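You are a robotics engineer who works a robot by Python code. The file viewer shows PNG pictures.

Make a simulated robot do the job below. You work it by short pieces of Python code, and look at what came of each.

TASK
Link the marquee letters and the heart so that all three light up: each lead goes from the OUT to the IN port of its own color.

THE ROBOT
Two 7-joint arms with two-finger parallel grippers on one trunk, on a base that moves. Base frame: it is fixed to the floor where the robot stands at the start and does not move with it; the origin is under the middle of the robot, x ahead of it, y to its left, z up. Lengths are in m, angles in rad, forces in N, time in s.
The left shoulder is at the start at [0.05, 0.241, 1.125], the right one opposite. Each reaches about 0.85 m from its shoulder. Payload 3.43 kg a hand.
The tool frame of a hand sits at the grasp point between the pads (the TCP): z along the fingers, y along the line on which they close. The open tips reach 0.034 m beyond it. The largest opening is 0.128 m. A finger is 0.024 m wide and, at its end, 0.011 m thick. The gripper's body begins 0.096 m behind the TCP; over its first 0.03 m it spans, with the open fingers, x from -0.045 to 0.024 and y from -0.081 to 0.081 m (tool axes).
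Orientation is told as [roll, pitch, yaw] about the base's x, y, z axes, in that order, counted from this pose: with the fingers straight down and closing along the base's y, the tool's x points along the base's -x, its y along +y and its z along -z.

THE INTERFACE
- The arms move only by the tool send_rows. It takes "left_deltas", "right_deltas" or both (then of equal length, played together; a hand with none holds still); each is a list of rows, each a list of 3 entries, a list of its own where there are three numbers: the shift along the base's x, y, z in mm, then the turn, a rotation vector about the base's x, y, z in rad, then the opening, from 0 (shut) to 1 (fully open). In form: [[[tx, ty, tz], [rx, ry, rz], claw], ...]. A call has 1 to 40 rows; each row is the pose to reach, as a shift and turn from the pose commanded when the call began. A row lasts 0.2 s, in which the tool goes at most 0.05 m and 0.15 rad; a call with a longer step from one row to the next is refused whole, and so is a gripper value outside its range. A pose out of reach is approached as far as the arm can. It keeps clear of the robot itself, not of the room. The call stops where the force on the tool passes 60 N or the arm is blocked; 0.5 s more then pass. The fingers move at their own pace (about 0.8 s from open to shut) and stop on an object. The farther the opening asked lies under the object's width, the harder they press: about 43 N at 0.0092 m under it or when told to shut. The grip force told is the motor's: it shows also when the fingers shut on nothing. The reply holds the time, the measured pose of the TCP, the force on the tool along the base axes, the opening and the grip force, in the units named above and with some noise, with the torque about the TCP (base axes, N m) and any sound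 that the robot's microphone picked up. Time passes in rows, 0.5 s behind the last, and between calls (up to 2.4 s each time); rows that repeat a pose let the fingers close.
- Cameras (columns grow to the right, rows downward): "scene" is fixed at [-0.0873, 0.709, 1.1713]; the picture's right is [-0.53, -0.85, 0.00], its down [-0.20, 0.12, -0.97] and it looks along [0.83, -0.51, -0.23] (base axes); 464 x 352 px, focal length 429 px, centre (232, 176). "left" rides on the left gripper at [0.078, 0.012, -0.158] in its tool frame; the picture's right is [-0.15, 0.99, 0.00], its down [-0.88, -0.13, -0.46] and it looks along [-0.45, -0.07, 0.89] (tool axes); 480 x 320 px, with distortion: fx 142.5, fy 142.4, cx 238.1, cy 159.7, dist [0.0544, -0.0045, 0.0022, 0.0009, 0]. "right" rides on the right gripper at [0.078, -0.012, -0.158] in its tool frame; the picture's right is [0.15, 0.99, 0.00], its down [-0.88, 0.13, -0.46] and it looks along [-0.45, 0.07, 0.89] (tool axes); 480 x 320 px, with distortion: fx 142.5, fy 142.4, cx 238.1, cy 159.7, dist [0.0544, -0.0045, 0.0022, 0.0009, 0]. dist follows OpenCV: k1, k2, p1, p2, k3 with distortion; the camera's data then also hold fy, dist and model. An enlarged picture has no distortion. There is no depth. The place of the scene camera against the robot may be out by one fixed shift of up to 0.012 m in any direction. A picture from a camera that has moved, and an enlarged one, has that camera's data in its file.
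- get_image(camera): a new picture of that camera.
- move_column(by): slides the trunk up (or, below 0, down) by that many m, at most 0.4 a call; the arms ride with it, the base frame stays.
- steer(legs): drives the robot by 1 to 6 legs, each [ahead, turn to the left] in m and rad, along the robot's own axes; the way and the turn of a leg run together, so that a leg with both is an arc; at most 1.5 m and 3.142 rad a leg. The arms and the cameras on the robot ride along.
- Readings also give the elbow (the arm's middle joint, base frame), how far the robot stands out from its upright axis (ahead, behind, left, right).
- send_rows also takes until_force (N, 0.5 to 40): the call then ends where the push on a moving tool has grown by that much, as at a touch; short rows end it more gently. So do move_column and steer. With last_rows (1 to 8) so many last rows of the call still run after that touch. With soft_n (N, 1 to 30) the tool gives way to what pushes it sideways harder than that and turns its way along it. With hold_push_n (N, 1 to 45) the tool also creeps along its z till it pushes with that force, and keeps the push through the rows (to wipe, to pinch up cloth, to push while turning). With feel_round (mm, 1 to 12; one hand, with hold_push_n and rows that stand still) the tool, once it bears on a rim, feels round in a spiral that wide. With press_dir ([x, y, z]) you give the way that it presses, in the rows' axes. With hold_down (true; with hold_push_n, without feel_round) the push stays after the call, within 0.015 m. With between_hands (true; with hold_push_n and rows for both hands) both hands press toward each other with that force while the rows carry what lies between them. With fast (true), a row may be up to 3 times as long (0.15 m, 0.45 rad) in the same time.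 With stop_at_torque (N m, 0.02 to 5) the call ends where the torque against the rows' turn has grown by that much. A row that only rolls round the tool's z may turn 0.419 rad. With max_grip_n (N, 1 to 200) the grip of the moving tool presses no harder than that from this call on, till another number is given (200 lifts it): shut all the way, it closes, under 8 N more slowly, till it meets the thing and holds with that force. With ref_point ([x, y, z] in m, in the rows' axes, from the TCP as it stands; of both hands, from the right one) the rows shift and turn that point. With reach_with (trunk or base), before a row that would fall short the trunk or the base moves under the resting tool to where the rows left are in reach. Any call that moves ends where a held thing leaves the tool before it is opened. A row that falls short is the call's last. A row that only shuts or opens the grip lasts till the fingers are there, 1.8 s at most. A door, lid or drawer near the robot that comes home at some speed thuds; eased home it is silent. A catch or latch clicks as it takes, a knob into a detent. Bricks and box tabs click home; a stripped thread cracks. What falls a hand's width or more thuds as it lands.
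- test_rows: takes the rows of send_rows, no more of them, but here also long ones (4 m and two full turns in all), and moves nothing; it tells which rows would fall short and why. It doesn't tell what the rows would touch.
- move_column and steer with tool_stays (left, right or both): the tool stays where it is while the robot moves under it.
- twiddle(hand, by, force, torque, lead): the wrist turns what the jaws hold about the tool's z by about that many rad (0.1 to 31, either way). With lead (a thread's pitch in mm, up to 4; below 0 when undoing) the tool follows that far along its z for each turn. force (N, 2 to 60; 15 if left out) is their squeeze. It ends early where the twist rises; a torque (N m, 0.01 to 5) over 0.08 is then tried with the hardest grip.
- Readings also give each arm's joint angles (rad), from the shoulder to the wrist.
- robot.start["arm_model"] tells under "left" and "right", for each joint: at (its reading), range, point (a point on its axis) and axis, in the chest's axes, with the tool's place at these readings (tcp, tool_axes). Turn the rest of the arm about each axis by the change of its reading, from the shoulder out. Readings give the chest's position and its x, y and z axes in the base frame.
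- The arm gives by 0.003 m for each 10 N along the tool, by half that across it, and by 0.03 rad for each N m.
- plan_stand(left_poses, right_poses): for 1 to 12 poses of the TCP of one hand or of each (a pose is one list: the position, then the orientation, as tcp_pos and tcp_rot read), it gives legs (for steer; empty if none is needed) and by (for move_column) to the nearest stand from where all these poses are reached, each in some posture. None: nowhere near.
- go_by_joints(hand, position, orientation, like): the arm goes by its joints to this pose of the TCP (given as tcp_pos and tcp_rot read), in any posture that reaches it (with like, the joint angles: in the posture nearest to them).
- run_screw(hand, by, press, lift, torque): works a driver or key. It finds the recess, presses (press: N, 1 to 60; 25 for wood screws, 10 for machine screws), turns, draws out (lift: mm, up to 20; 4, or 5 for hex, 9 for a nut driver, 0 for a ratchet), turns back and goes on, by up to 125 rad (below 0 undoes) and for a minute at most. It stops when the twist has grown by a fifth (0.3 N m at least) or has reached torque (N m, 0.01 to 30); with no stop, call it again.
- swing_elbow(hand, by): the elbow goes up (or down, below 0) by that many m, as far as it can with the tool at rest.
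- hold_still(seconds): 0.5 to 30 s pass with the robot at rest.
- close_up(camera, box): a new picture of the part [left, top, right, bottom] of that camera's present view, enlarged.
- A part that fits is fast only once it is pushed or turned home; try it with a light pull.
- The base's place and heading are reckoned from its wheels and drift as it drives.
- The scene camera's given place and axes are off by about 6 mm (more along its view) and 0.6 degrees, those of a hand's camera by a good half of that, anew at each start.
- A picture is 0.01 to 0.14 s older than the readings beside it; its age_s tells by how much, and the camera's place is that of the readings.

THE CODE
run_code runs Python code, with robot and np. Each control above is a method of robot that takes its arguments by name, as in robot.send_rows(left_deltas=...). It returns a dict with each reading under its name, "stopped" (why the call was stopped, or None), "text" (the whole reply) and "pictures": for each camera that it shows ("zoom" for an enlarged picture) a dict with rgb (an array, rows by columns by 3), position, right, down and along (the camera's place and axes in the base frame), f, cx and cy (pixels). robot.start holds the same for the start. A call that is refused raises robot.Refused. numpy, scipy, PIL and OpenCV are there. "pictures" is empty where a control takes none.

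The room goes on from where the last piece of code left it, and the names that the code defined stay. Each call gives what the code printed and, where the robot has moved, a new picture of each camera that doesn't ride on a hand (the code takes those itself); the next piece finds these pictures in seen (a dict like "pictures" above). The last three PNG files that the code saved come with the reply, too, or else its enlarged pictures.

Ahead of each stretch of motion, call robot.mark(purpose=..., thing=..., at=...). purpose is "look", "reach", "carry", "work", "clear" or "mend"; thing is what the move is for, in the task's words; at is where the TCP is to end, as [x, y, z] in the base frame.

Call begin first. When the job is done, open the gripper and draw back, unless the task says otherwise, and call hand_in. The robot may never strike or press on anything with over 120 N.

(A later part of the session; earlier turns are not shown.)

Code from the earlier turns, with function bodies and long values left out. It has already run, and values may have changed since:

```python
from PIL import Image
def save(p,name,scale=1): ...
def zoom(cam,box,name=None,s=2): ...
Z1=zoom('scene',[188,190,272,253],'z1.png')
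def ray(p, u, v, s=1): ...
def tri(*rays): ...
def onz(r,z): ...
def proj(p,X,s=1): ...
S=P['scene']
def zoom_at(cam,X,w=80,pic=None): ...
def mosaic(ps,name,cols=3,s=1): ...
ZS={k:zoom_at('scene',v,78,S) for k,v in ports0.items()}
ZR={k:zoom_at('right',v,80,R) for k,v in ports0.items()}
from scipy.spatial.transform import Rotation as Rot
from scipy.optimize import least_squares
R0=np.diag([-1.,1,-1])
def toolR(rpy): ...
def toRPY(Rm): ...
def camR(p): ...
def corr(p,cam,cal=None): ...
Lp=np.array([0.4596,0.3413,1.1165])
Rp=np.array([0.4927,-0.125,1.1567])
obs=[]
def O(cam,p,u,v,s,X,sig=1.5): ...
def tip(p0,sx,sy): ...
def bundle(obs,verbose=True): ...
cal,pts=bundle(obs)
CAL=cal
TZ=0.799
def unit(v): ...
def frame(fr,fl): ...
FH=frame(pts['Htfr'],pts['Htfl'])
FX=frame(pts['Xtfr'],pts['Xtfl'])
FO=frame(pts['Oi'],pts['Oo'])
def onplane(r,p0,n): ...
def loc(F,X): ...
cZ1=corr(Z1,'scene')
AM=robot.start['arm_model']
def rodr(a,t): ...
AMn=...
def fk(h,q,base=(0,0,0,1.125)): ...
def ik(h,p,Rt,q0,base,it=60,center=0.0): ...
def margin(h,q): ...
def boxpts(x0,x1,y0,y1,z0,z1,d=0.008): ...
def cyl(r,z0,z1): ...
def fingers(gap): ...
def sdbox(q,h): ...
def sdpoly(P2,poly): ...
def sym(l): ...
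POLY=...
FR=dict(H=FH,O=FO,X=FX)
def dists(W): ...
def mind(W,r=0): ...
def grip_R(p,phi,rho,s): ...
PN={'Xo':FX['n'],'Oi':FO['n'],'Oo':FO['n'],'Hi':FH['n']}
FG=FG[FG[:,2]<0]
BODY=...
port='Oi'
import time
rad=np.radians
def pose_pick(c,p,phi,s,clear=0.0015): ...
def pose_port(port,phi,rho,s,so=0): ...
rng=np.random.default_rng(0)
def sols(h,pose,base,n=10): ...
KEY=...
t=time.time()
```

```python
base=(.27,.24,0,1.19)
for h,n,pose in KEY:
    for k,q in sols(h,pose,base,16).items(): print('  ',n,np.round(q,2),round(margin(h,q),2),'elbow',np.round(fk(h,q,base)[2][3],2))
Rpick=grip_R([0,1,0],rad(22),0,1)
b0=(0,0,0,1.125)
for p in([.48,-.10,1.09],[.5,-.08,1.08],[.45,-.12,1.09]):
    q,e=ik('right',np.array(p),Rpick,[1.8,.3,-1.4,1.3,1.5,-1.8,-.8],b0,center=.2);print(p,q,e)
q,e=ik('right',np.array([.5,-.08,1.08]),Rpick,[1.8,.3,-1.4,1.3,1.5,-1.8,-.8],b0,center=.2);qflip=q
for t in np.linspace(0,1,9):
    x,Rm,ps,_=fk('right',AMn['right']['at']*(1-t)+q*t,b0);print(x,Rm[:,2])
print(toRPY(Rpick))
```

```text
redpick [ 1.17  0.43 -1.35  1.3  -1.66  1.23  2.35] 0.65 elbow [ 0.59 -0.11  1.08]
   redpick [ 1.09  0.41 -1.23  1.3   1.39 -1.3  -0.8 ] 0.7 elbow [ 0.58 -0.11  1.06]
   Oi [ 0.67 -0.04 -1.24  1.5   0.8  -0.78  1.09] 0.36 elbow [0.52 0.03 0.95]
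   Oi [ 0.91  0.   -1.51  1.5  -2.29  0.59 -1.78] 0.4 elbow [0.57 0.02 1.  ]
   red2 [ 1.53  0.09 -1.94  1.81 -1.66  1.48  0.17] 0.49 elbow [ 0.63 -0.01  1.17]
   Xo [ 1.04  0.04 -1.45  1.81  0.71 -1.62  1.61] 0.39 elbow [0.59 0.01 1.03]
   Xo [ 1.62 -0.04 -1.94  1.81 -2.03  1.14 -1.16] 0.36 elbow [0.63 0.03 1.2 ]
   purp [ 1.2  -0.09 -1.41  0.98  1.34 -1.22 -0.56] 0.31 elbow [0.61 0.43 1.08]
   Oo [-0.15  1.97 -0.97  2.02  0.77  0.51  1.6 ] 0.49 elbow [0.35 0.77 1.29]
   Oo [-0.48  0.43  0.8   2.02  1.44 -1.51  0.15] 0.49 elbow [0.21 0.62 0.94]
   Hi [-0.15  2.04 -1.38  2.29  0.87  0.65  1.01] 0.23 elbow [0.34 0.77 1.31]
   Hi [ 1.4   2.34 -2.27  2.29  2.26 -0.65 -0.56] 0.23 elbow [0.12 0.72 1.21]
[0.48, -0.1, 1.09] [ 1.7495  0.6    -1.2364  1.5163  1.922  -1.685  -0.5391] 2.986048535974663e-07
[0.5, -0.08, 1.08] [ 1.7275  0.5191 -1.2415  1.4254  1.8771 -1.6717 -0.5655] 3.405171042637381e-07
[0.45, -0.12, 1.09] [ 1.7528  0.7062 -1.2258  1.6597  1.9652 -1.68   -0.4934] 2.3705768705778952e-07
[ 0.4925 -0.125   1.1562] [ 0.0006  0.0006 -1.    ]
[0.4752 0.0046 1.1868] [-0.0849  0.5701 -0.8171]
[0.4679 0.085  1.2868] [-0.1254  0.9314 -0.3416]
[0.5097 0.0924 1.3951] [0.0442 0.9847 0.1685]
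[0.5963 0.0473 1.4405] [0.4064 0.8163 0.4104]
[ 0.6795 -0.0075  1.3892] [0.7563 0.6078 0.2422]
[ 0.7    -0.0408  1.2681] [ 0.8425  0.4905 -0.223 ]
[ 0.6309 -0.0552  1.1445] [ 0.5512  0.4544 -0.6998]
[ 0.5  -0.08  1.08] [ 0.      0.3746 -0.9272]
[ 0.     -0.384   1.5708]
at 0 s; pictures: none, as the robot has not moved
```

```python
ST={}
def upd(r,show=True):
    ST.update({k:v for k,v in r.items() if k not in('pictures',)})
    if show: print(r['text'])
    return r
robot.mark(purpose='reach',thing='red lead',at=[0.5,-0.08,1.08])
r=upd(robot.go_by_joints(hand='right',position=[0.5,-0.08,1.08],orientation=[float(x) for x in toRPY(Rpick)],like=[float(x) for x in qflip]))
```

```text
time: 5.8
left_tcp_pos: [0.4599, 0.3419, 1.1164]
left_tcp_rot: [-0.002, 0.002, 0.002]
left_ft_force: [-0.3, -0.4, 0.3]
left_torque: [-0.04, 0.01, -0.01]
left_finger_gap: 0.1279
left_grasp_force: 0.2
left_joint angles: [-0.541, 2.363, 0.74, 1.475, 2.222, -1.656, 0.426]
left_elbow: [0.1825, 0.4505, 1.3149]
right_tcp_pos: [0.5002, -0.0804, 1.0807]
right_tcp_rot: [0.0, -0.383, 1.569]
right_ft_force: [-0.2, 0.1, 0.1]
right_torque: [0.01, -0.04, -0.02]
right_finger_gap: 0.1278
right_grasp_force: 0.0
right_joint angles: [1.723, 0.518, -1.236, 1.426, 1.873, -1.676, -0.564]
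right_elbow: [0.3261, -0.3801, 1.1735]
trunk travel left (down, up): [-0.296, 0.105]
robot x, y, heading: [-0.0013, -0.0015, 0.004]
stands out: [0.581, 0.28, 0.522, 0.45]
chest position: [0.0001, -0.001, 1.1251]
chest axes: [[1.0, 0.0, 0.0], [0.0, 1.0, 0.0], [0.0, 0.0, 1.0]]
at 6 s; pictures: scene
```

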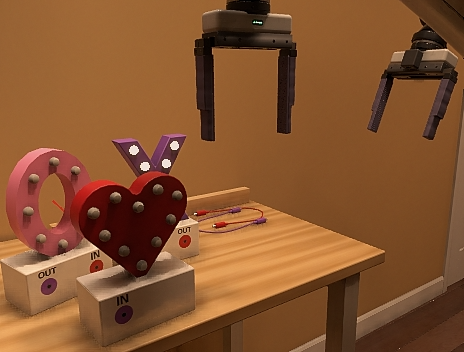

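```python
def img(cam,name=None,s=2.5):
    p=robot.get_image(camera=cam)['pictures'][cam]
    if name: save(p,name,s)
    return p
G4=zoom('scene',[304,20,464,141],'z1.png',2.5)
R2=img('right','z2.png')
stA=dict(ST)
Rm=toolR(ST['right_tcp_rot']);p0=np.array(ST['right_tcp_pos'])
for X in([-.045,.017,-.105],[-.045,-.017,-.105],[-.045,.017,-.15],[-.024,.064,-.096],[-.024,-.064,-.096],[-.024,.064,-.15],[-.012,.064,.034],[-.012,-.064,.034]):
    print(X,proj(corr(G4,'scene'),p0+Rm@X,2.5))
```

```text
[-0.045, 0.017, -0.105] [800.115  312.7364]
[-0.045, -0.017, -0.105] [696.5107 315.8399]
[-0.045, 0.017, -0.15] [852.1042 158.0085]
[-0.024, 0.064, -0.096] [985.3356 370.6176]
[-0.024, -0.064, -0.096] [595.4972 375.1675]
[-0.024, 0.064, -0.15] [1050.0447  178.9849]
[-0.012, 0.064, 0.034] [854.5882 842.6951]
[-0.012, -0.064, 0.034] [483.3075 794.6958]
at 6 s; pictures: z1.png, z2.png
```

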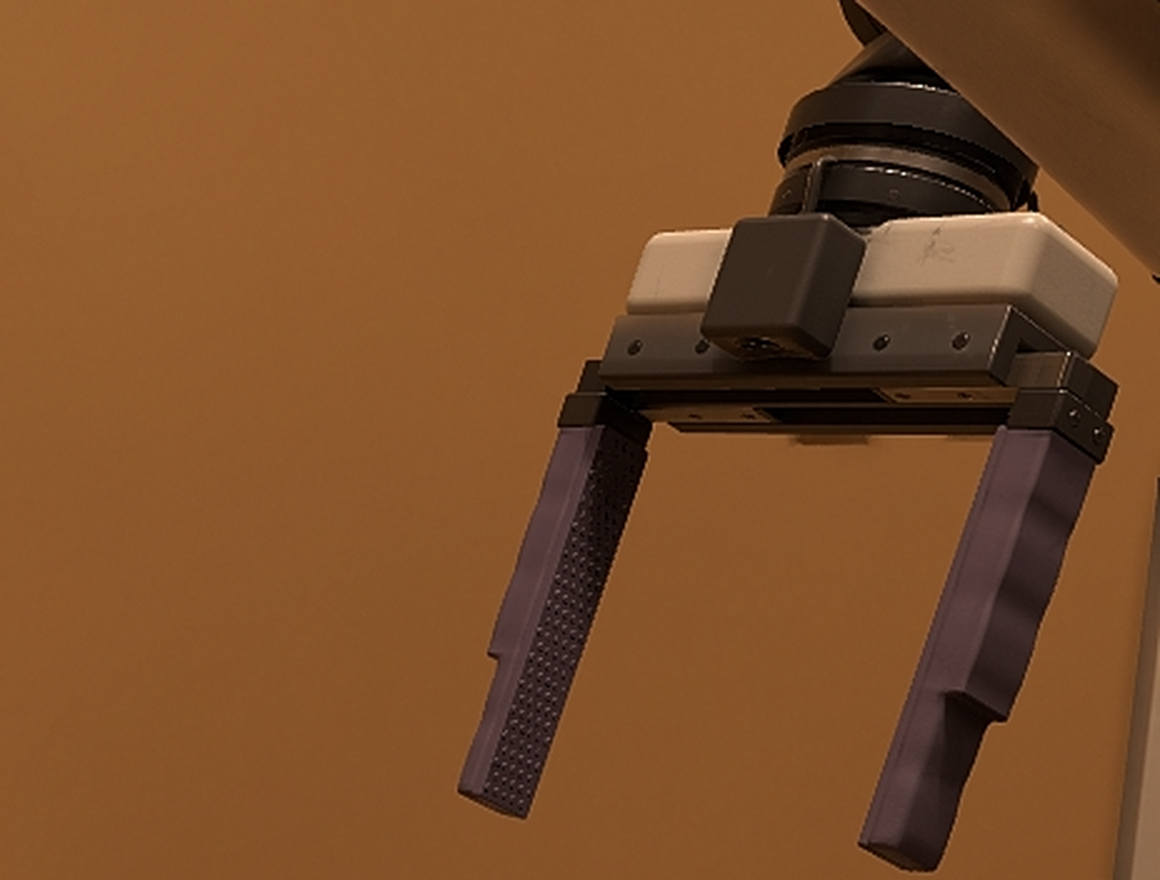

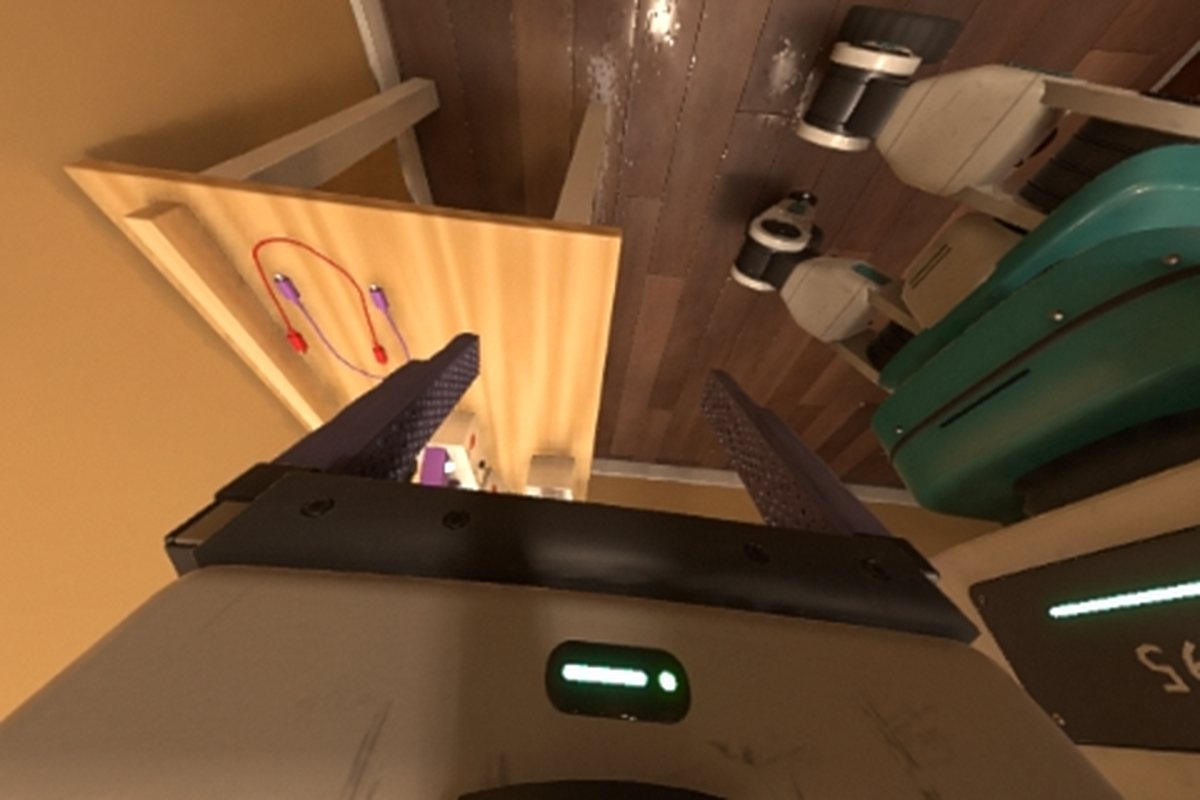

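```python
cR2=corr(R2,'right')
ey=np.array([0,1.,0])
print('slot',onplane(ray(cR2,980,400,2.5),np.zeros(3),ey),'screw mid',onplane(ray(cR2,1058,316,2.5),np.zeros(3),ey))
for y in(.08,.1,.12,.14,.17):
    print(y,'screwL',onplane(ray(cR2,899,430,2.5),y*ey,ey),'screwR',onplane(ray(cR2,1058,316,2.5),-y*ey,ey),'corner',onplane(ray(cR2,872,422,2.5),y*ey,ey),'thighL',onplane(ray(cR2,782,295,2.5),y*ey,ey),'thighR',onplane(ray(cR2,878,140,2.5),-y*ey,ey))
ZP=zoom('right',[90,85,180,160],'z1.png')
print('back corner',onz(ray(cR2,64,167,2.5),TZ),onz(ray(cR2,621,237,2.5),TZ))
```

```text
slot [0.1407 0.     0.9471] screw mid [-0.0746  0.      0.7686]
0.08 screwL [0.1382 0.08   0.9234] screwR [ 0.15   -0.08    0.9316] corner [0.166  0.08   0.9168] thighL [0.1966 0.08   0.6622] thighR [ 0.0376 -0.08    0.3867]
0.1 screwL [0.1124 0.1    0.9047] screwR [ 0.2061 -0.1     0.9724] corner [0.142  0.1    0.8976] thighL [0.1748 0.1    0.6253] thighR [ 0.1112 -0.1     0.5122]
0.12 screwL [0.0866 0.12   0.886 ] screwR [ 0.2623 -0.12    1.0131] corner [0.1181 0.12   0.8784] thighL [0.153  0.12   0.5885] thighR [ 0.1849 -0.12    0.6377]
0.14 screwL [0.0608 0.14   0.8673] screwR [ 0.3184 -0.14    1.0539] corner [0.0942 0.14   0.8592] thighL [0.1312 0.14   0.5517] thighR [ 0.2585 -0.14    0.7632]
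0.17 screwL [0.022  0.17   0.8392] screwR [ 0.4026 -0.17    1.115 ] corner [0.0584 0.17   0.8304] thighL [0.0985 0.17   0.4964] thighR [ 0.3689 -0.17    0.9515]
back corner [1.0325 0.0017 0.799 ] [ 0.4813 -0.0326  0.799 ]
at 6 s; pictures: z1.png
```

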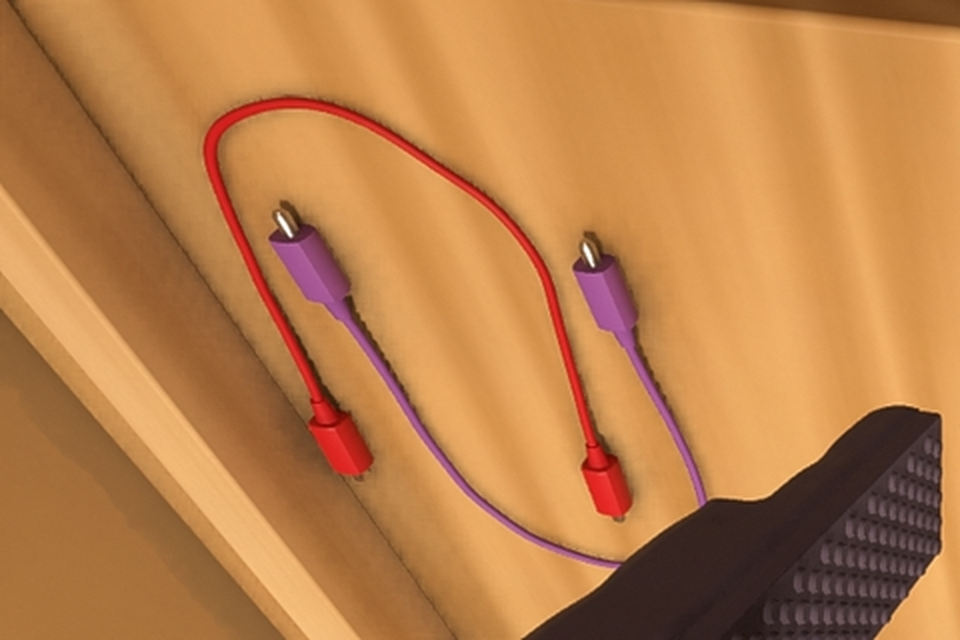

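```python
cZP=corr(ZP,'right')
for n,a,b in[('rn tip',(266,409),(620,521)),('rn tail',(447,374),(592,446)),('pn tip',(879,327),(587,243)),('pn tail',(724,365),(629,346))]:
    print(n,tri(ray(cZ1,*a,2),ray(cZP,*b,2)))
robot.mark(purpose='reach',thing='red lead',at=[0.77,0.16,1.15])
r=upd(robot.move_column(by=0.07),False);print(r['stopped'],r['left_tcp_pos'],r['right_tcp_pos'])
r=upd(robot.steer(legs=[[0,0.88],[0.241,0],[0.132,-0.88]]))
R3=img('right','z1.png');L3=img('left','z2.png')
```

```text
rn tip (array([0.8017, 0.2199, 0.8066]), array([0.0001, 0.0001]))
rn tail (array([0.7991, 0.1742, 0.8073]), array([0.0004, 0.0004]))
pn tip (array([0.7699, 0.0726, 0.8076]), array([0., 0.]))
pn tail (array([0.7683, 0.1178, 0.8073]), array([0.0001, 0.0001]))
None [0.4599, 0.3424, 1.1862] [0.4993, -0.0804, 1.1489]
time: 13.7
left_tcp_pos: [0.7346, 0.5746, 1.1866]
left_tcp_rot: [-0.001, 0.001, 0.0]
left_ft_force: [1.6, -0.1, -0.3]
left_torque: [-0.02, 0.03, 0.02]
left_finger_gap: 0.1279
left_grasp_force: 0.1
left_joint angles: [-0.539, 2.365, 0.737, 1.473, 2.225, -1.653, 0.424]
left_elbow: [0.4565, 0.6832, 1.385]
right_tcp_pos: [0.7738, 0.1528, 1.1501]
right_tcp_rot: [0.001, -0.385, 1.565]
right_ft_force: [-0.4, -0.4, 0.1]
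right_torque: [-0.01, -0.02, 0.0]
right_finger_gap: 0.1278
right_grasp_force: 0.1
right_joint angles: [1.717, 0.517, -1.227, 1.426, 1.868, -1.679, -0.562]
right_elbow: [0.5967, -0.1446, 1.2424]
trunk travel left (down, up): [-0.366, 0.035]
robot x, y, heading: [0.2772, 0.2351, -0.001]
stands out: [0.581, 0.28, 0.522, 0.449]
chest position: [0.2729, 0.2349, 1.1953]
chest axes: [[1.0, -0.0038, 0.0], [0.0038, 1.0, -0.0003], [0.0001, 0.0003, 1.0]]
at 14 s; pictures: scene, z1.png, z2.png
```

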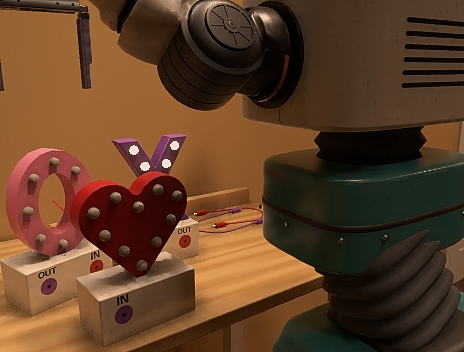

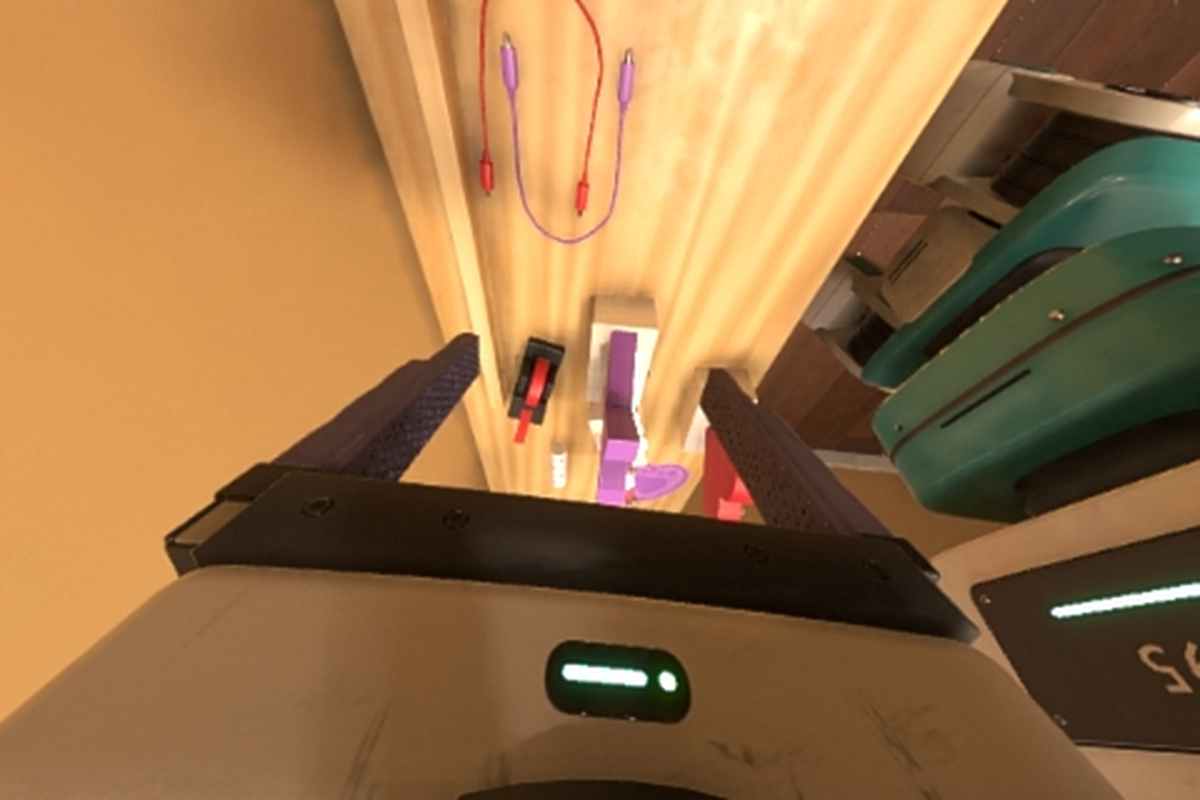

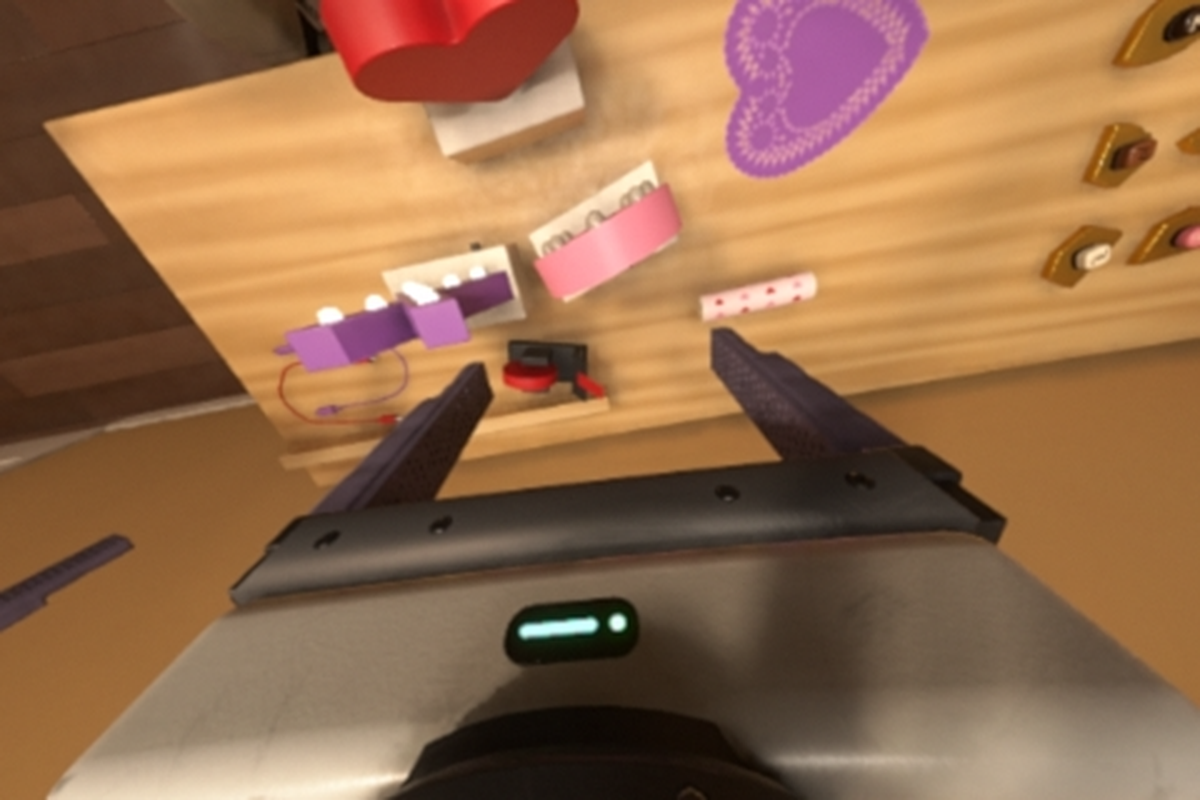

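```python
print({k:v for k,v in seen['scene'].items() if k!='rgb'})
stB=dict(ST)
from PIL import ImageDraw
def annot(p,cam,Xs,name=None,s=2,col=(0,255,255),c=True):
    im=Image.fromarray(np.asarray(p['rgb']).astype(np.uint8));im=im.resize((int(im.width*s),int(im.height*s)),Image.LANCZOS)
    d=ImageDraw.Draw(im);q=corr(p,cam) if c else p
    for X in Xs:
        u,v=proj(q,X,s);d.ellipse([u-2,v-2,u+2,v+2],fill=col)
    if name: im.save(name)
    return np.array(im)
A1=zoom('left',[145,25,290,135]);annot(A1,'left',pts.values(),'z1.png',3)
A2=zoom('right',[170,8,290,100]);annot(A2,'right',[[0.8017, 0.2199, 0.8066],[0.7991, 0.1742, 0.8073],[0.7699, 0.0726, 0.8076],[0.7683, 0.1178, 0.8073]],'z2.png',3)
A3=zoom('scene',[0,40,110,123]);Lp2=np.array(ST['left_tcp_pos']);annot(A3,'scene',[tip(Lp2,a,b) for a in(1,-1) for b in(1,-1)],'z3.png',2.5);
```

```text
{'position': array([-0.0872,  0.709 ,  1.1713]), 'right': array([-0.5283, -0.8491,  0.    ]), 'down': array([-0.1978,  0.1231, -0.9725]), 'along': array([ 0.8257, -0.5137, -0.233 ]), 'f': 428.9, 'cx': 232.0, 'cy': 176.0, 'age_s': 0.025}
at 14 s; pictures: z1.png, z2.png, z3.png
```

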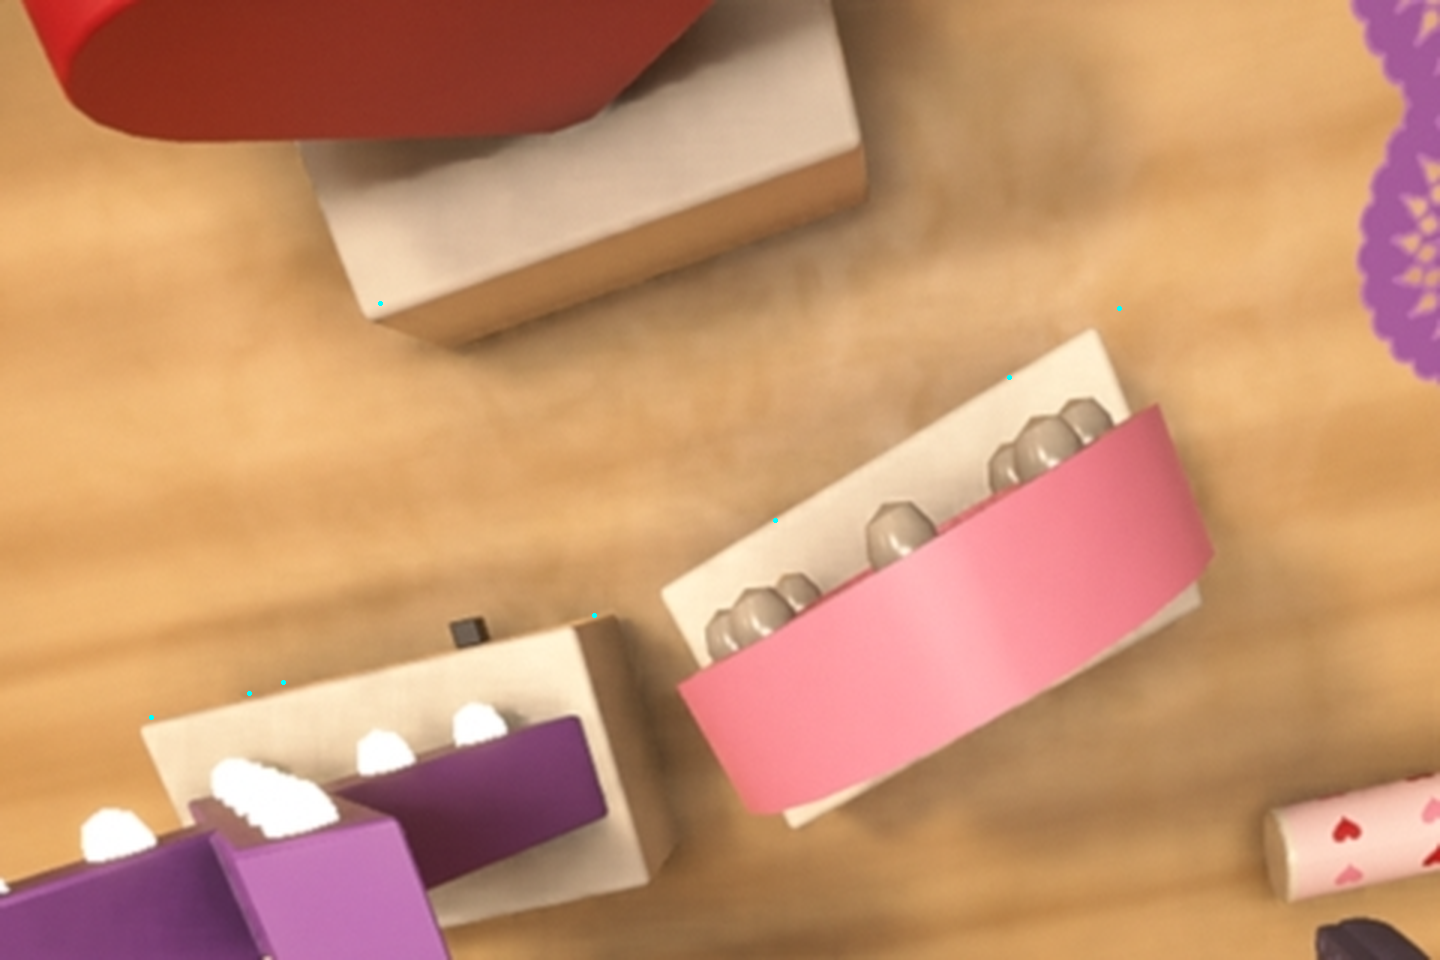

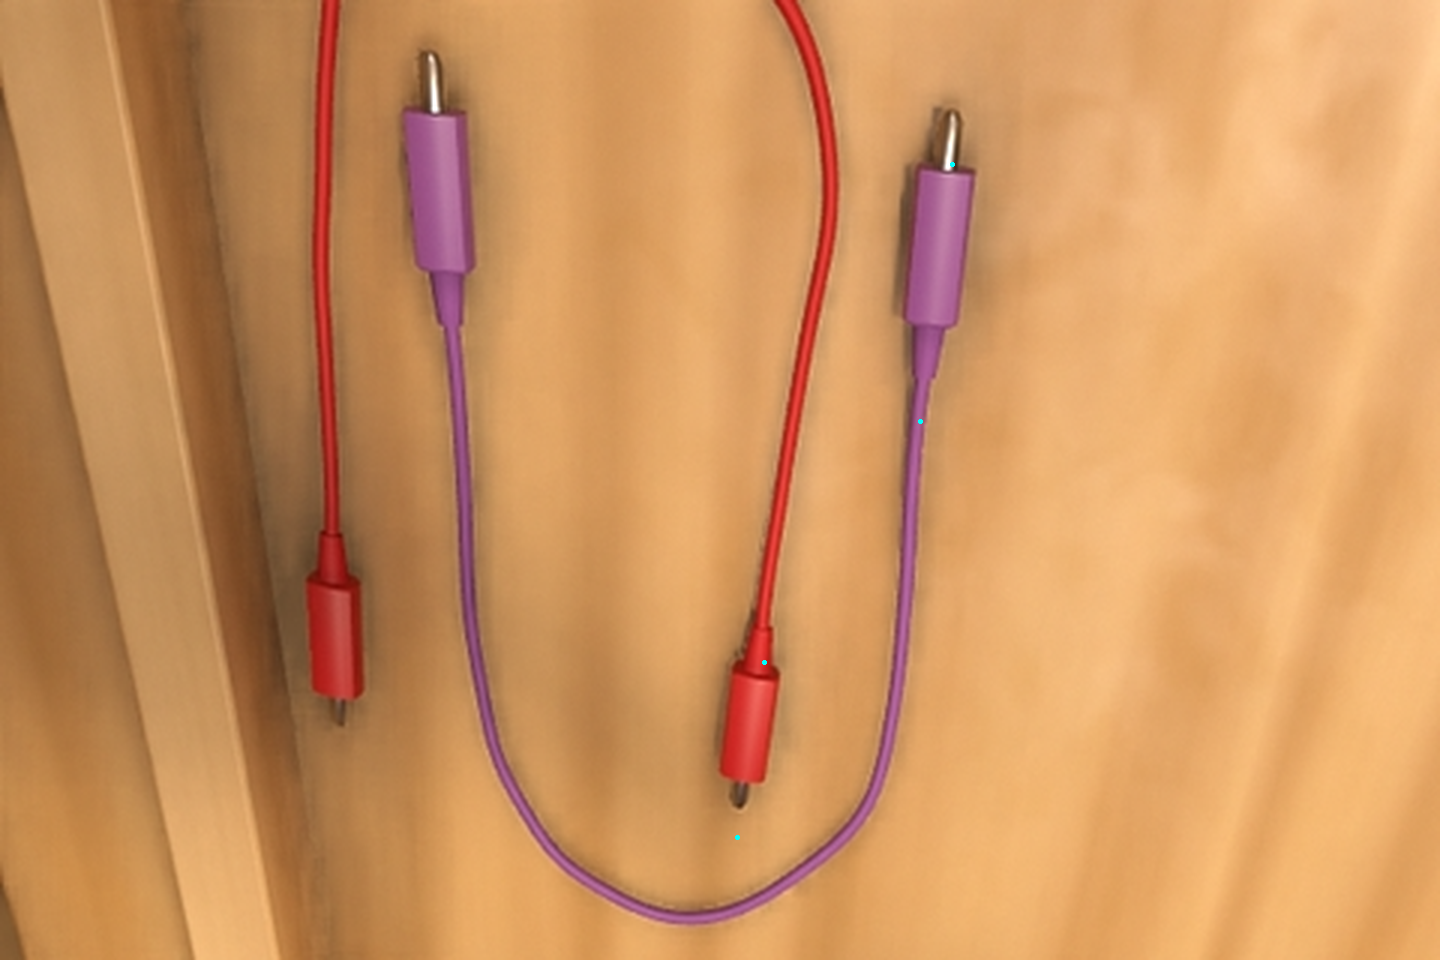

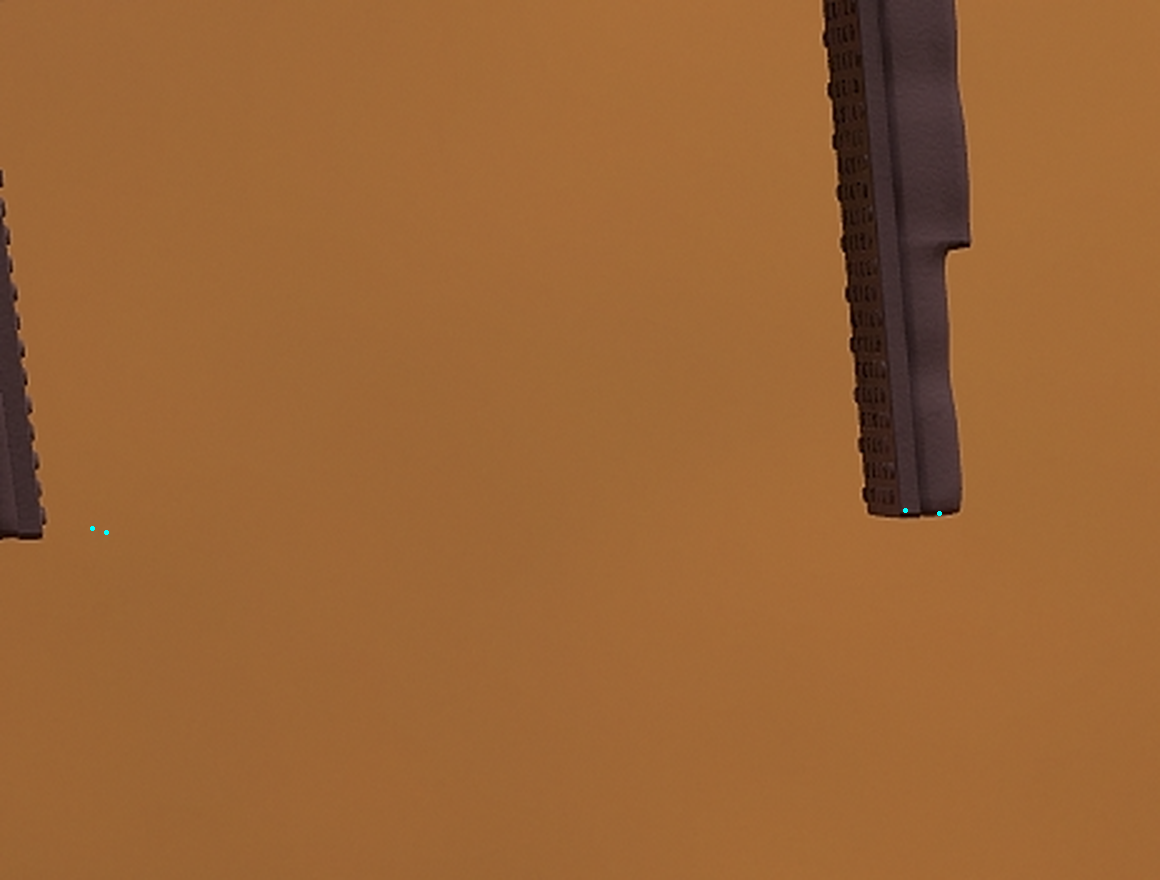

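```python
# observations: dict(cam,pic,u,v,s,X,sig,ep); X: name or ('tip',tcp,R,gap,sx,sy)
OB=[]
def add(cam,p,u,v,s,X,sig=1.5,ep=None): OB.append(dict(cam=cam,p={k:v_ for k,v_ in p.items() if k!='rgb'},u=u,v=v,s=s,X=X,sig=sig,ep=EP if ep is None else ep))
EP=0
for c,p,u,v,s,X,sig in obs:
    if not isinstance(X,str):
        p0=Lp if X[1]>0.1 else Rp
        X=('tip',p0,R0,0.128,-np.sign(X[0]-p0[0]),np.sign(X[1]-p0[1]))
    add(c,p,u,v,s,X,sig)
def tipX(st,h,sx,sy): return ('tip',np.array(st[h+'_tcp_pos']),toolR(st[h+'_tcp_rot']),st[h+'_finger_gap'],sx,sy)
add('scene',G4,858,846,2.5,tipX(stA,'right',-1,1),4);add('scene',G4,481,793,2.5,tipX(stA,'right',-1,-1),4)
add('right',R2,621,237,2.5,'tc',2)
for n,a,b in[('rn_tip',(266,409),(620,521)),('rn_tail',(447,374),(592,446)),('pn_tip',(879,327),(587,243)),('pn_tail',(724,365),(629,346)),('rf_tail',(230,245),(318,401)),('pf_tail',(452,245),(347,319))]:
    add('scene',Z1,*a,2,n,3);add('right',ZP,*b,2,n,3)
add('right',ZR['Oi'],1092-720,316,1.5,'Otfr',3);add('right',ZR['Oi'],1036-720,477,1.5,'Otbr',3)
add('scene',ZS['Oo'],617,757-528,1.5,'Htbl',5)
EP=1
for n,b in[('rn_tip',(739,808)),('rn_tail',(762,629)),('pn_tip',(953,109)),('pn_tail',(924,378)),('rf_tail',(331,535)),('pf_tail',(451,324))]: add('right',A2,*b,3,n,3)
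for n,b in[('Htbr',(366,320)),('Htbl',(863,146)),('Otfl',(1096,327)),('Otfr',(660,592)),('Otbr',(794,828)),('Xtfr',(140,729)),('Xtfl',(574,626))]: add('left',A1,*b,3,n,2.5)
add('left',L3,44,123,2.5,'tc',2)
add('scene',A3,42,539,2.5,tipX(stB,'left',1,1),5);add('scene',A3,899,517,2.5,tipX(stB,'left',1,-1),5);add('scene',A3,867,514,2.5,tipX(stB,'left',-1,-1),5)
CEN=np.array([0.6,0.4,0])
def drift(d,X): return rodr([0,0,1],d[2])@(X-CEN)+CEN+[d[0],d[1],0]   # present frame -> frame of that epoch
def undrift(d,X): return rodr([0,0,1],-d[2])@(X-CEN-[d[0],d[1],0])+CEN
def bundle2():
    global CAL,DR
    names=sorted({o['X'] for o in OB if isinstance(o['X'],str)})
    X0=[tri(*[ray(o['p'],o['u'],o['v'],o['s']) for o in OB if isinstance(o['X'],str) and o['X']==n])[0] for n in names]
    cams=['scene','left','right'];k=21+3*EP
    def un(x): return {c:x[6*i:6*i+6] for i,c in enumerate(cams)},x[18:21],[x[21+3*i:24+3*i] for i in range(EP)]+[np.zeros(3)],{n:x[k+3*i:k+3+3*i] for i,n in enumerate(names)}
    def f(x):
        cal,ft,dr,P_=un(x);r=[]
        for o in OB:
            X=o['X'];d=dr[o['ep']]
            if isinstance(X,str): W=P_[X]
            else: W=undrift(d,X[1]+X[2]@[X[4]*(.012+ft[0]),X[5]*(X[3]/2+ft[1]),.034+ft[2]])
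            if o['cam']!='scene': W=drift(d,W)
            r+=list((proj(corr(o['p'],o['cam'],cal),W,o['s'])-[o['u'],o['v']])/o['sig'])
        r+=list(cal['scene']/[.02,.01,.02,.01,.02,.01]);r+=list(ft/[.0005,.001,.0005])
        for c in cams[1:]: r+=list(cal[c]/[.002,.002,.003,.004,.004,.004])
        return np.array(r)
    s=least_squares(f,np.concatenate([np.zeros(k)]+X0),x_scale=1e-3,max_nfev=8)
    CAL,ft,DR,P_=un(s.x);i=np.abs(s.fun).argmax()//2
    print('rms',np.sqrt(np.mean(s.fun**2)),'max',np.abs(s.fun).max(),(OB[i]['cam'],OB[i]['u'],OB[i]['v']) if i<len(OB) else 'prior','ft',ft,'drift',DR,CAL)
    return P_
pts=bundle2()
for k,v in pts.items():print(k,v)
c=corr(A2,'right')
print('widths',[np.linalg.norm(onz(ray(c,*a,3),.807)-onz(ray(c,*b,3),.807)) for a,b in[((724,725),(773,731)),((911,245),(966,251)),((409,190),(471,188)),((309,635),(362,635))]])
print('body ends',onz(ray(c,743,779,3),.807),onz(ray(c,756,668,3),.807),onz(ray(c,947,170,3),.807),onz(ray(c,931,324,3),.807))
```

```text
rms 0.4051051575197433 max 1.4296880490194221 prior ft [-0.0002  0.0009  0.0001] drift [array([-0.0022,  0.0078,  0.0048]), array([0., 0., 0.])] {'scene': array([ 0.0035, -0.0051,  0.0074,  0.0037, -0.0004,  0.0086]), 'left': array([ 0.0002,  0.0026, -0.0016,  0.0002, -0.0057, -0.0028]), 'right': array([ 0.0003, -0.0015,  0.0021,  0.0009,  0.0006, -0.0053])}
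Hi [0.4749 0.5412 0.8385]
Htbl [0.5601 0.5865 0.8718]
Htbr [0.5794 0.429  0.8725]
Htfl [0.471  0.5752 0.8718]
Htfr [0.4913 0.4179 0.8729]
Oi [0.6547 0.5326 0.839 ]
Oo [0.6251 0.6177 0.8387]
Otbr [0.75   0.5305 0.8728]
Otfl [0.6146 0.6503 0.872 ]
Otfr [0.6672 0.5005 0.8716]
Xbfr [0.6824 0.311  0.7997]
Xo [0.6792 0.3446 0.8394]
Xtfl [0.6731 0.4696 0.8722]
Xtfr [0.6823 0.3108 0.8724]
pf_tail [0.879  0.1147 0.8078]
pn_tail [0.7697 0.1086 0.8077]
pn_tip [0.7718 0.0631 0.8077]
rf_tail [0.9107 0.161  0.8079]
rn_tail [0.8009 0.1653 0.8076]
rn_tip [0.803  0.211  0.8073]
tc [ 0.4831 -0.0393  0.7981]
widths [np.float64(0.013270815077900535), np.float64(0.012239544937502957), np.float64(0.013828633636879684), np.float64(0.014141302029061538)]
body ends [0.8022 0.2031 0.807 ] [0.8017 0.1751 0.807 ] [0.7714 0.0726 0.807 ] [0.7698 0.0987 0.807 ]
at 14 s; pictures: none, as the robot has not moved
```

```python
TZ=0.7998
FH=frame(pts['Htfr'],pts['Htfl']);FX=frame(pts['Xtfr'],pts['Xtfl']);FO=frame(pts['Otfr'],pts['Otfl']);FR=dict(H=FH,O=FO,X=FX)
PN={'Xo':FX['n'],'Oi':FO['n'],'Oo':FO['n'],'Hi':FH['n']}
BODY=np.r_[boxpts(-.024,.024,-.065,.065,-.147,-.096),boxpts(-.045,-.024,-.018,.018,-.147,-.096),boxpts(.024,.092,-.03,.03,-.18,-.145),cyl(.036,-.17,-.147),cyl(.047,-.28,-.17)]
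from scipy.interpolate import PchipInterpolator
from scipy.spatial.transform import Slerp
def cur(h): return np.array(ST[h+'_tcp_pos']),toolR(ST[h+'_tcp_rot'])
GRIP={'left':1.0,'right':1.0}
def path(h,wps,v=0.035,w=0.11,n=None,start=None):
    p0,Rc=start or cur(h)
    Ps=[p0]+[np.array(x[0],float) for x in wps];Rs=[Rc]+[x[1] for x in wps];Gs=[GRIP[h]]+[x[2] for x in wps]
    d=[max(np.linalg.norm(Ps[i+1]-Ps[i])/v,Rot.from_matrix(Rs[i+1]@Rs[i].T).magnitude()/w,0.3) for i in range(len(wps))]
    T=np.r_[0,np.cumsum(d)];n=n or int(np.ceil(T[-1]))+2
    wt=np.minimum(1,np.minimum(np.arange(1,n+1),np.arange(n,0,-1))/3.);ts=np.clip(np.cumsum(wt)/wt.sum()*T[-1],0,T[-1])
    pp=PchipInterpolator(T,np.array(Ps))(ts);rr=Slerp(T,Rot.from_matrix(Rs))(ts).as_matrix();gg=np.interp(ts,T,Gs)
    return list(zip(pp,rr,gg))
def rows(h,pa,start=None):
    p0,Rc=start or cur(h)
    return [[[float(x) for x in (p-p0)*1000],[float(x) for x in Rot.from_matrix(Rm@Rc.T).as_rotvec()],float(g)] for p,Rm,g in pa]
def check(h,pa,tips=False):
    out=[]
    for p,Rm,g in pa:
        F=fingers(max(g*0.128,0.012));F=F if tips else F[F[:,2]<0]
        out.append(mind(np.r_[BODY,F]@Rm.T+p))
    i=min(range(len(out)),key=lambda i:out[i][0]);print(h,'rows',len(pa),'min clearance',out[i],'at row',i,'end',out[-1])
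    return out
def brief(r,hs=('right',)):
    print('t',r['time'],'stopped:',r['stopped'],[l for l in r['text'].split('\n') if not l.startswith(('time','left_','right_','trunk','robot x','stands','chest'))])
    for h in hs: print(h,*[(k,r[h+'_'+k]) for k in('tcp_pos','tcp_rot','ft_force','torque','finger_gap','grasp_force','joint angles','elbow')],'chest',r['chest position'])
def run(h,pa,**kw):
    r=upd(robot.send_rows(**{h+'_deltas':rows(h,pa)},**kw),False);GRIP[h]=pa[-1][2];brief(r,(h,));return r
def test(h,pa): print(robot.test_rows(**{h+'_deltas':rows(h,pa)})['text'])
def mark(pu,th,at): robot.mark(purpose=pu,thing=th,at=[float(x) for x in at])
pr=unit((pts['rn_tip']-pts['rn_tail'])*[1,1,0]);cr=pts['rn_tail']+pr*0.023
pk,Rk=pose_pick(cr-pr*0.0006,pr,rad(22),1,0.0012)
pa=path('right',[(pk+[0,0,0.03],Rk,0.29)],v=0.04)
check('right',pa,True);test('right',pa)
mark('reach','red lead plug',pk)
run('right',pa)
B1=zoom_at('right',cr+[0,0.012,0],80);annot(B1,'right',[pts['rn_tip'],pts['rn_tail']],'z1.png',2.5)
B2=zoom_at('scene',cr+[0,0,0.02],80,S);p0,Rc=cur('right');stC=dict(ST)
annot(B2,'scene',[pts['rn_tip'],pts['rn_tail']]+[p0+Rc@[a*.0118,b*(ST['right_finger_gap']/2+.0009),.034] for a in(1,-1) for b in(1,-1)],'z2.png',2.5);
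```

```text
right rows 10 min clearance (0.0312, 'T') at row 9 end (0.0312, 'T')
every row is in reach
t 16.0 stopped: None ["right joints allow a turn about the tool's z of: [3.665, -2.269]"]
right ('tcp_pos', [0.8011, 0.1748, 0.8679]) ('tcp_rot', [0.001, -0.381, 1.527]) ('ft_force', [-0.1, -0.3, 1.0]) ('torque', [-0.02, -0.01, -0.01]) ('finger_gap', 0.0368) ('grasp_force', 0.0) ('joint angles', [1.26, 0.478, -1.433, 1.379, 1.545, -1.211, -0.695]) ('elbow', [0.5945, -0.1335, 1.1115]) chest [0.2734, 0.2347, 1.1943]
at 16 s; pictures: scene, z1.png, z2.png
```

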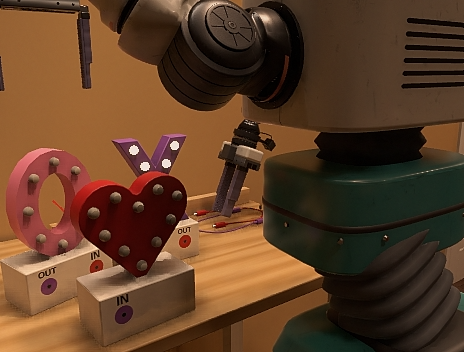

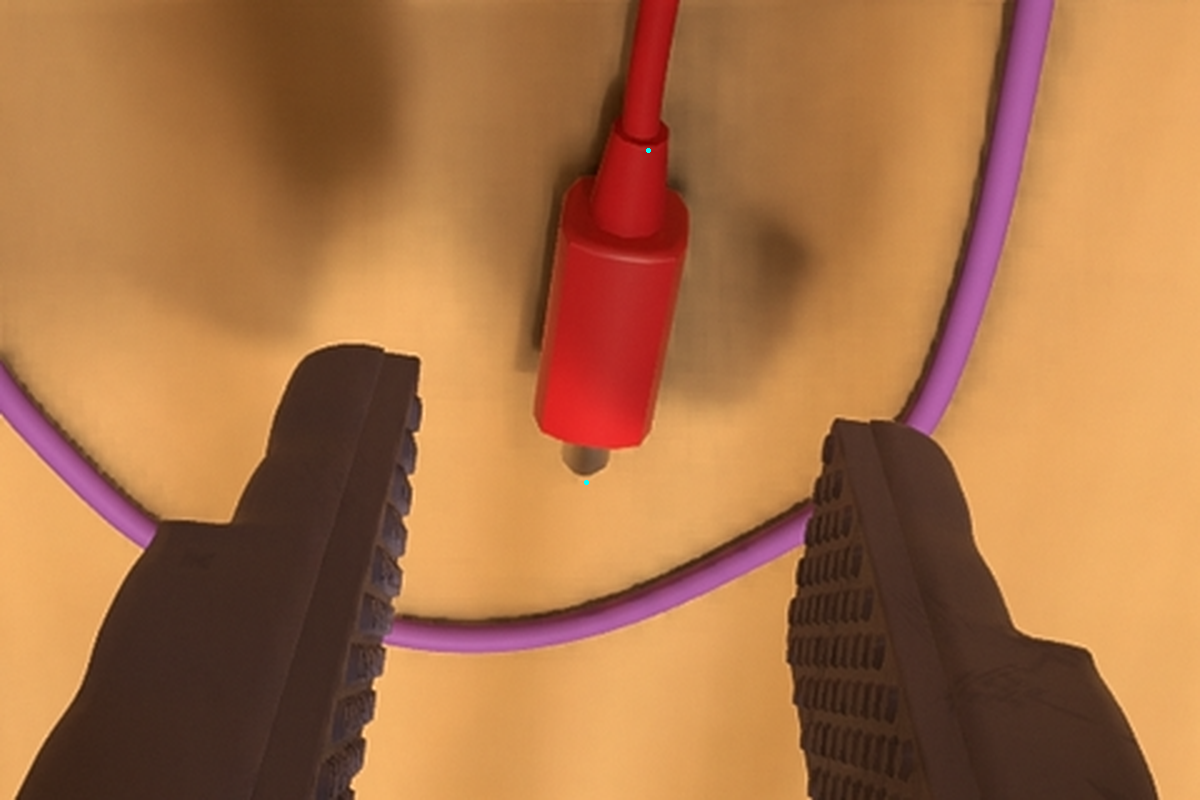

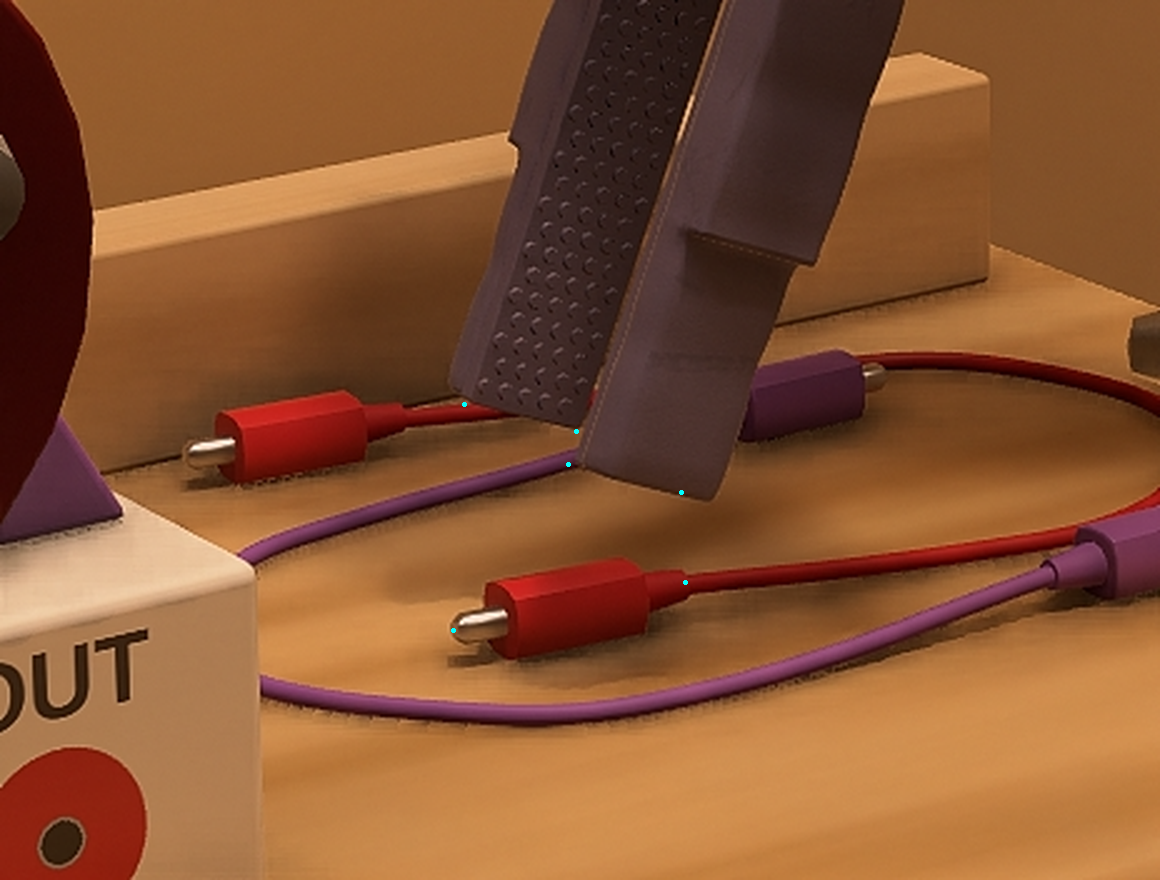

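```python
add('right',B1,643,134,2.5,'rn_tail',4);add('right',B1,585,472,2.5,'rn_tip',5)
add('right',B1,419,357,2.5,tipX(stC,'right',1,-1),4);add('right',B1,836,419,2.5,tipX(stC,'right',1,1),4)
add('scene',B2,468,395,2.5,tipX(stC,'right',-1,-1),4);add('scene',B2,582,427,2.5,tipX(stC,'right',1,-1),5);add('scene',B2,576,460,2.5,tipX(stC,'right',-1,1),5)
pts=bundle2();print(pts['rn_tail'],pts['rn_tip'],pts['Xbfr'],pts['Oi'])
TZ=pts['rn_tail'][2]-0.007;print(TZ)
pr=unit((pts['rn_tip']-pts['rn_tail'])*[1,1,0]);cr=pts['rn_tail']+pr*0.023
pk,Rk=pose_pick(cr-pr*0.0006,pr,rad(22),1,0.0006);print(pk)
mark('reach','red lead plug',pk)
r=run('right',path('right',[(pk,Rk,0.29)],v=0.008),until_force=5)
B3=zoom_at('scene',cr+[0,0,0.01],78,S);save(B3,'z2.png',2.5)
B4=zoom_at('right',cr,80);save(B4,'z1.png',2.5)
```

```text
rms 0.5135008129691834 max 1.6122898892465116 ('right', 419, 357) ft [-0.      0.0011 -0.0001] drift [array([-0.0019,  0.0086,  0.003 ]), array([0., 0., 0.])] {'scene': array([ 0.0068, -0.0063,  0.006 ,  0.002 , -0.0039,  0.0078]), 'left': array([-0.0001,  0.0029, -0.0021,  0.0012, -0.0046, -0.0034]), 'right': array([-0.0002, -0.0003,  0.0023,  0.0033,  0.0014, -0.0054])}
[0.8017 0.1653 0.8064] [0.8035 0.2112 0.8063] [0.6824 0.3109 0.7989] [0.6542 0.5329 0.8383]
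0.7994088855302467
[0.8021 0.175  0.836 ]
t 17.9 stopped: None ["right joints allow a turn about the tool's z of: [3.665, -2.269]"]
right ('tcp_pos', [0.8008, 0.1746, 0.8368]) ('tcp_rot', [-0.002, -0.389, 1.53]) ('ft_force', [-0.5, -0.2, 2.8]) ('torque', [0.01, 0.02, 0.0]) ('finger_gap', 0.0372) ('grasp_force', 0.4) ('joint angles', [1.203, 0.464, -1.442, 1.335, 1.517, -1.157, -0.733]) ('elbow', [0.589, -0.1304, 1.0963]) chest [0.2732, 0.2347, 1.1944]
at 18 s; pictures: scene, z2.png, z1.png
```

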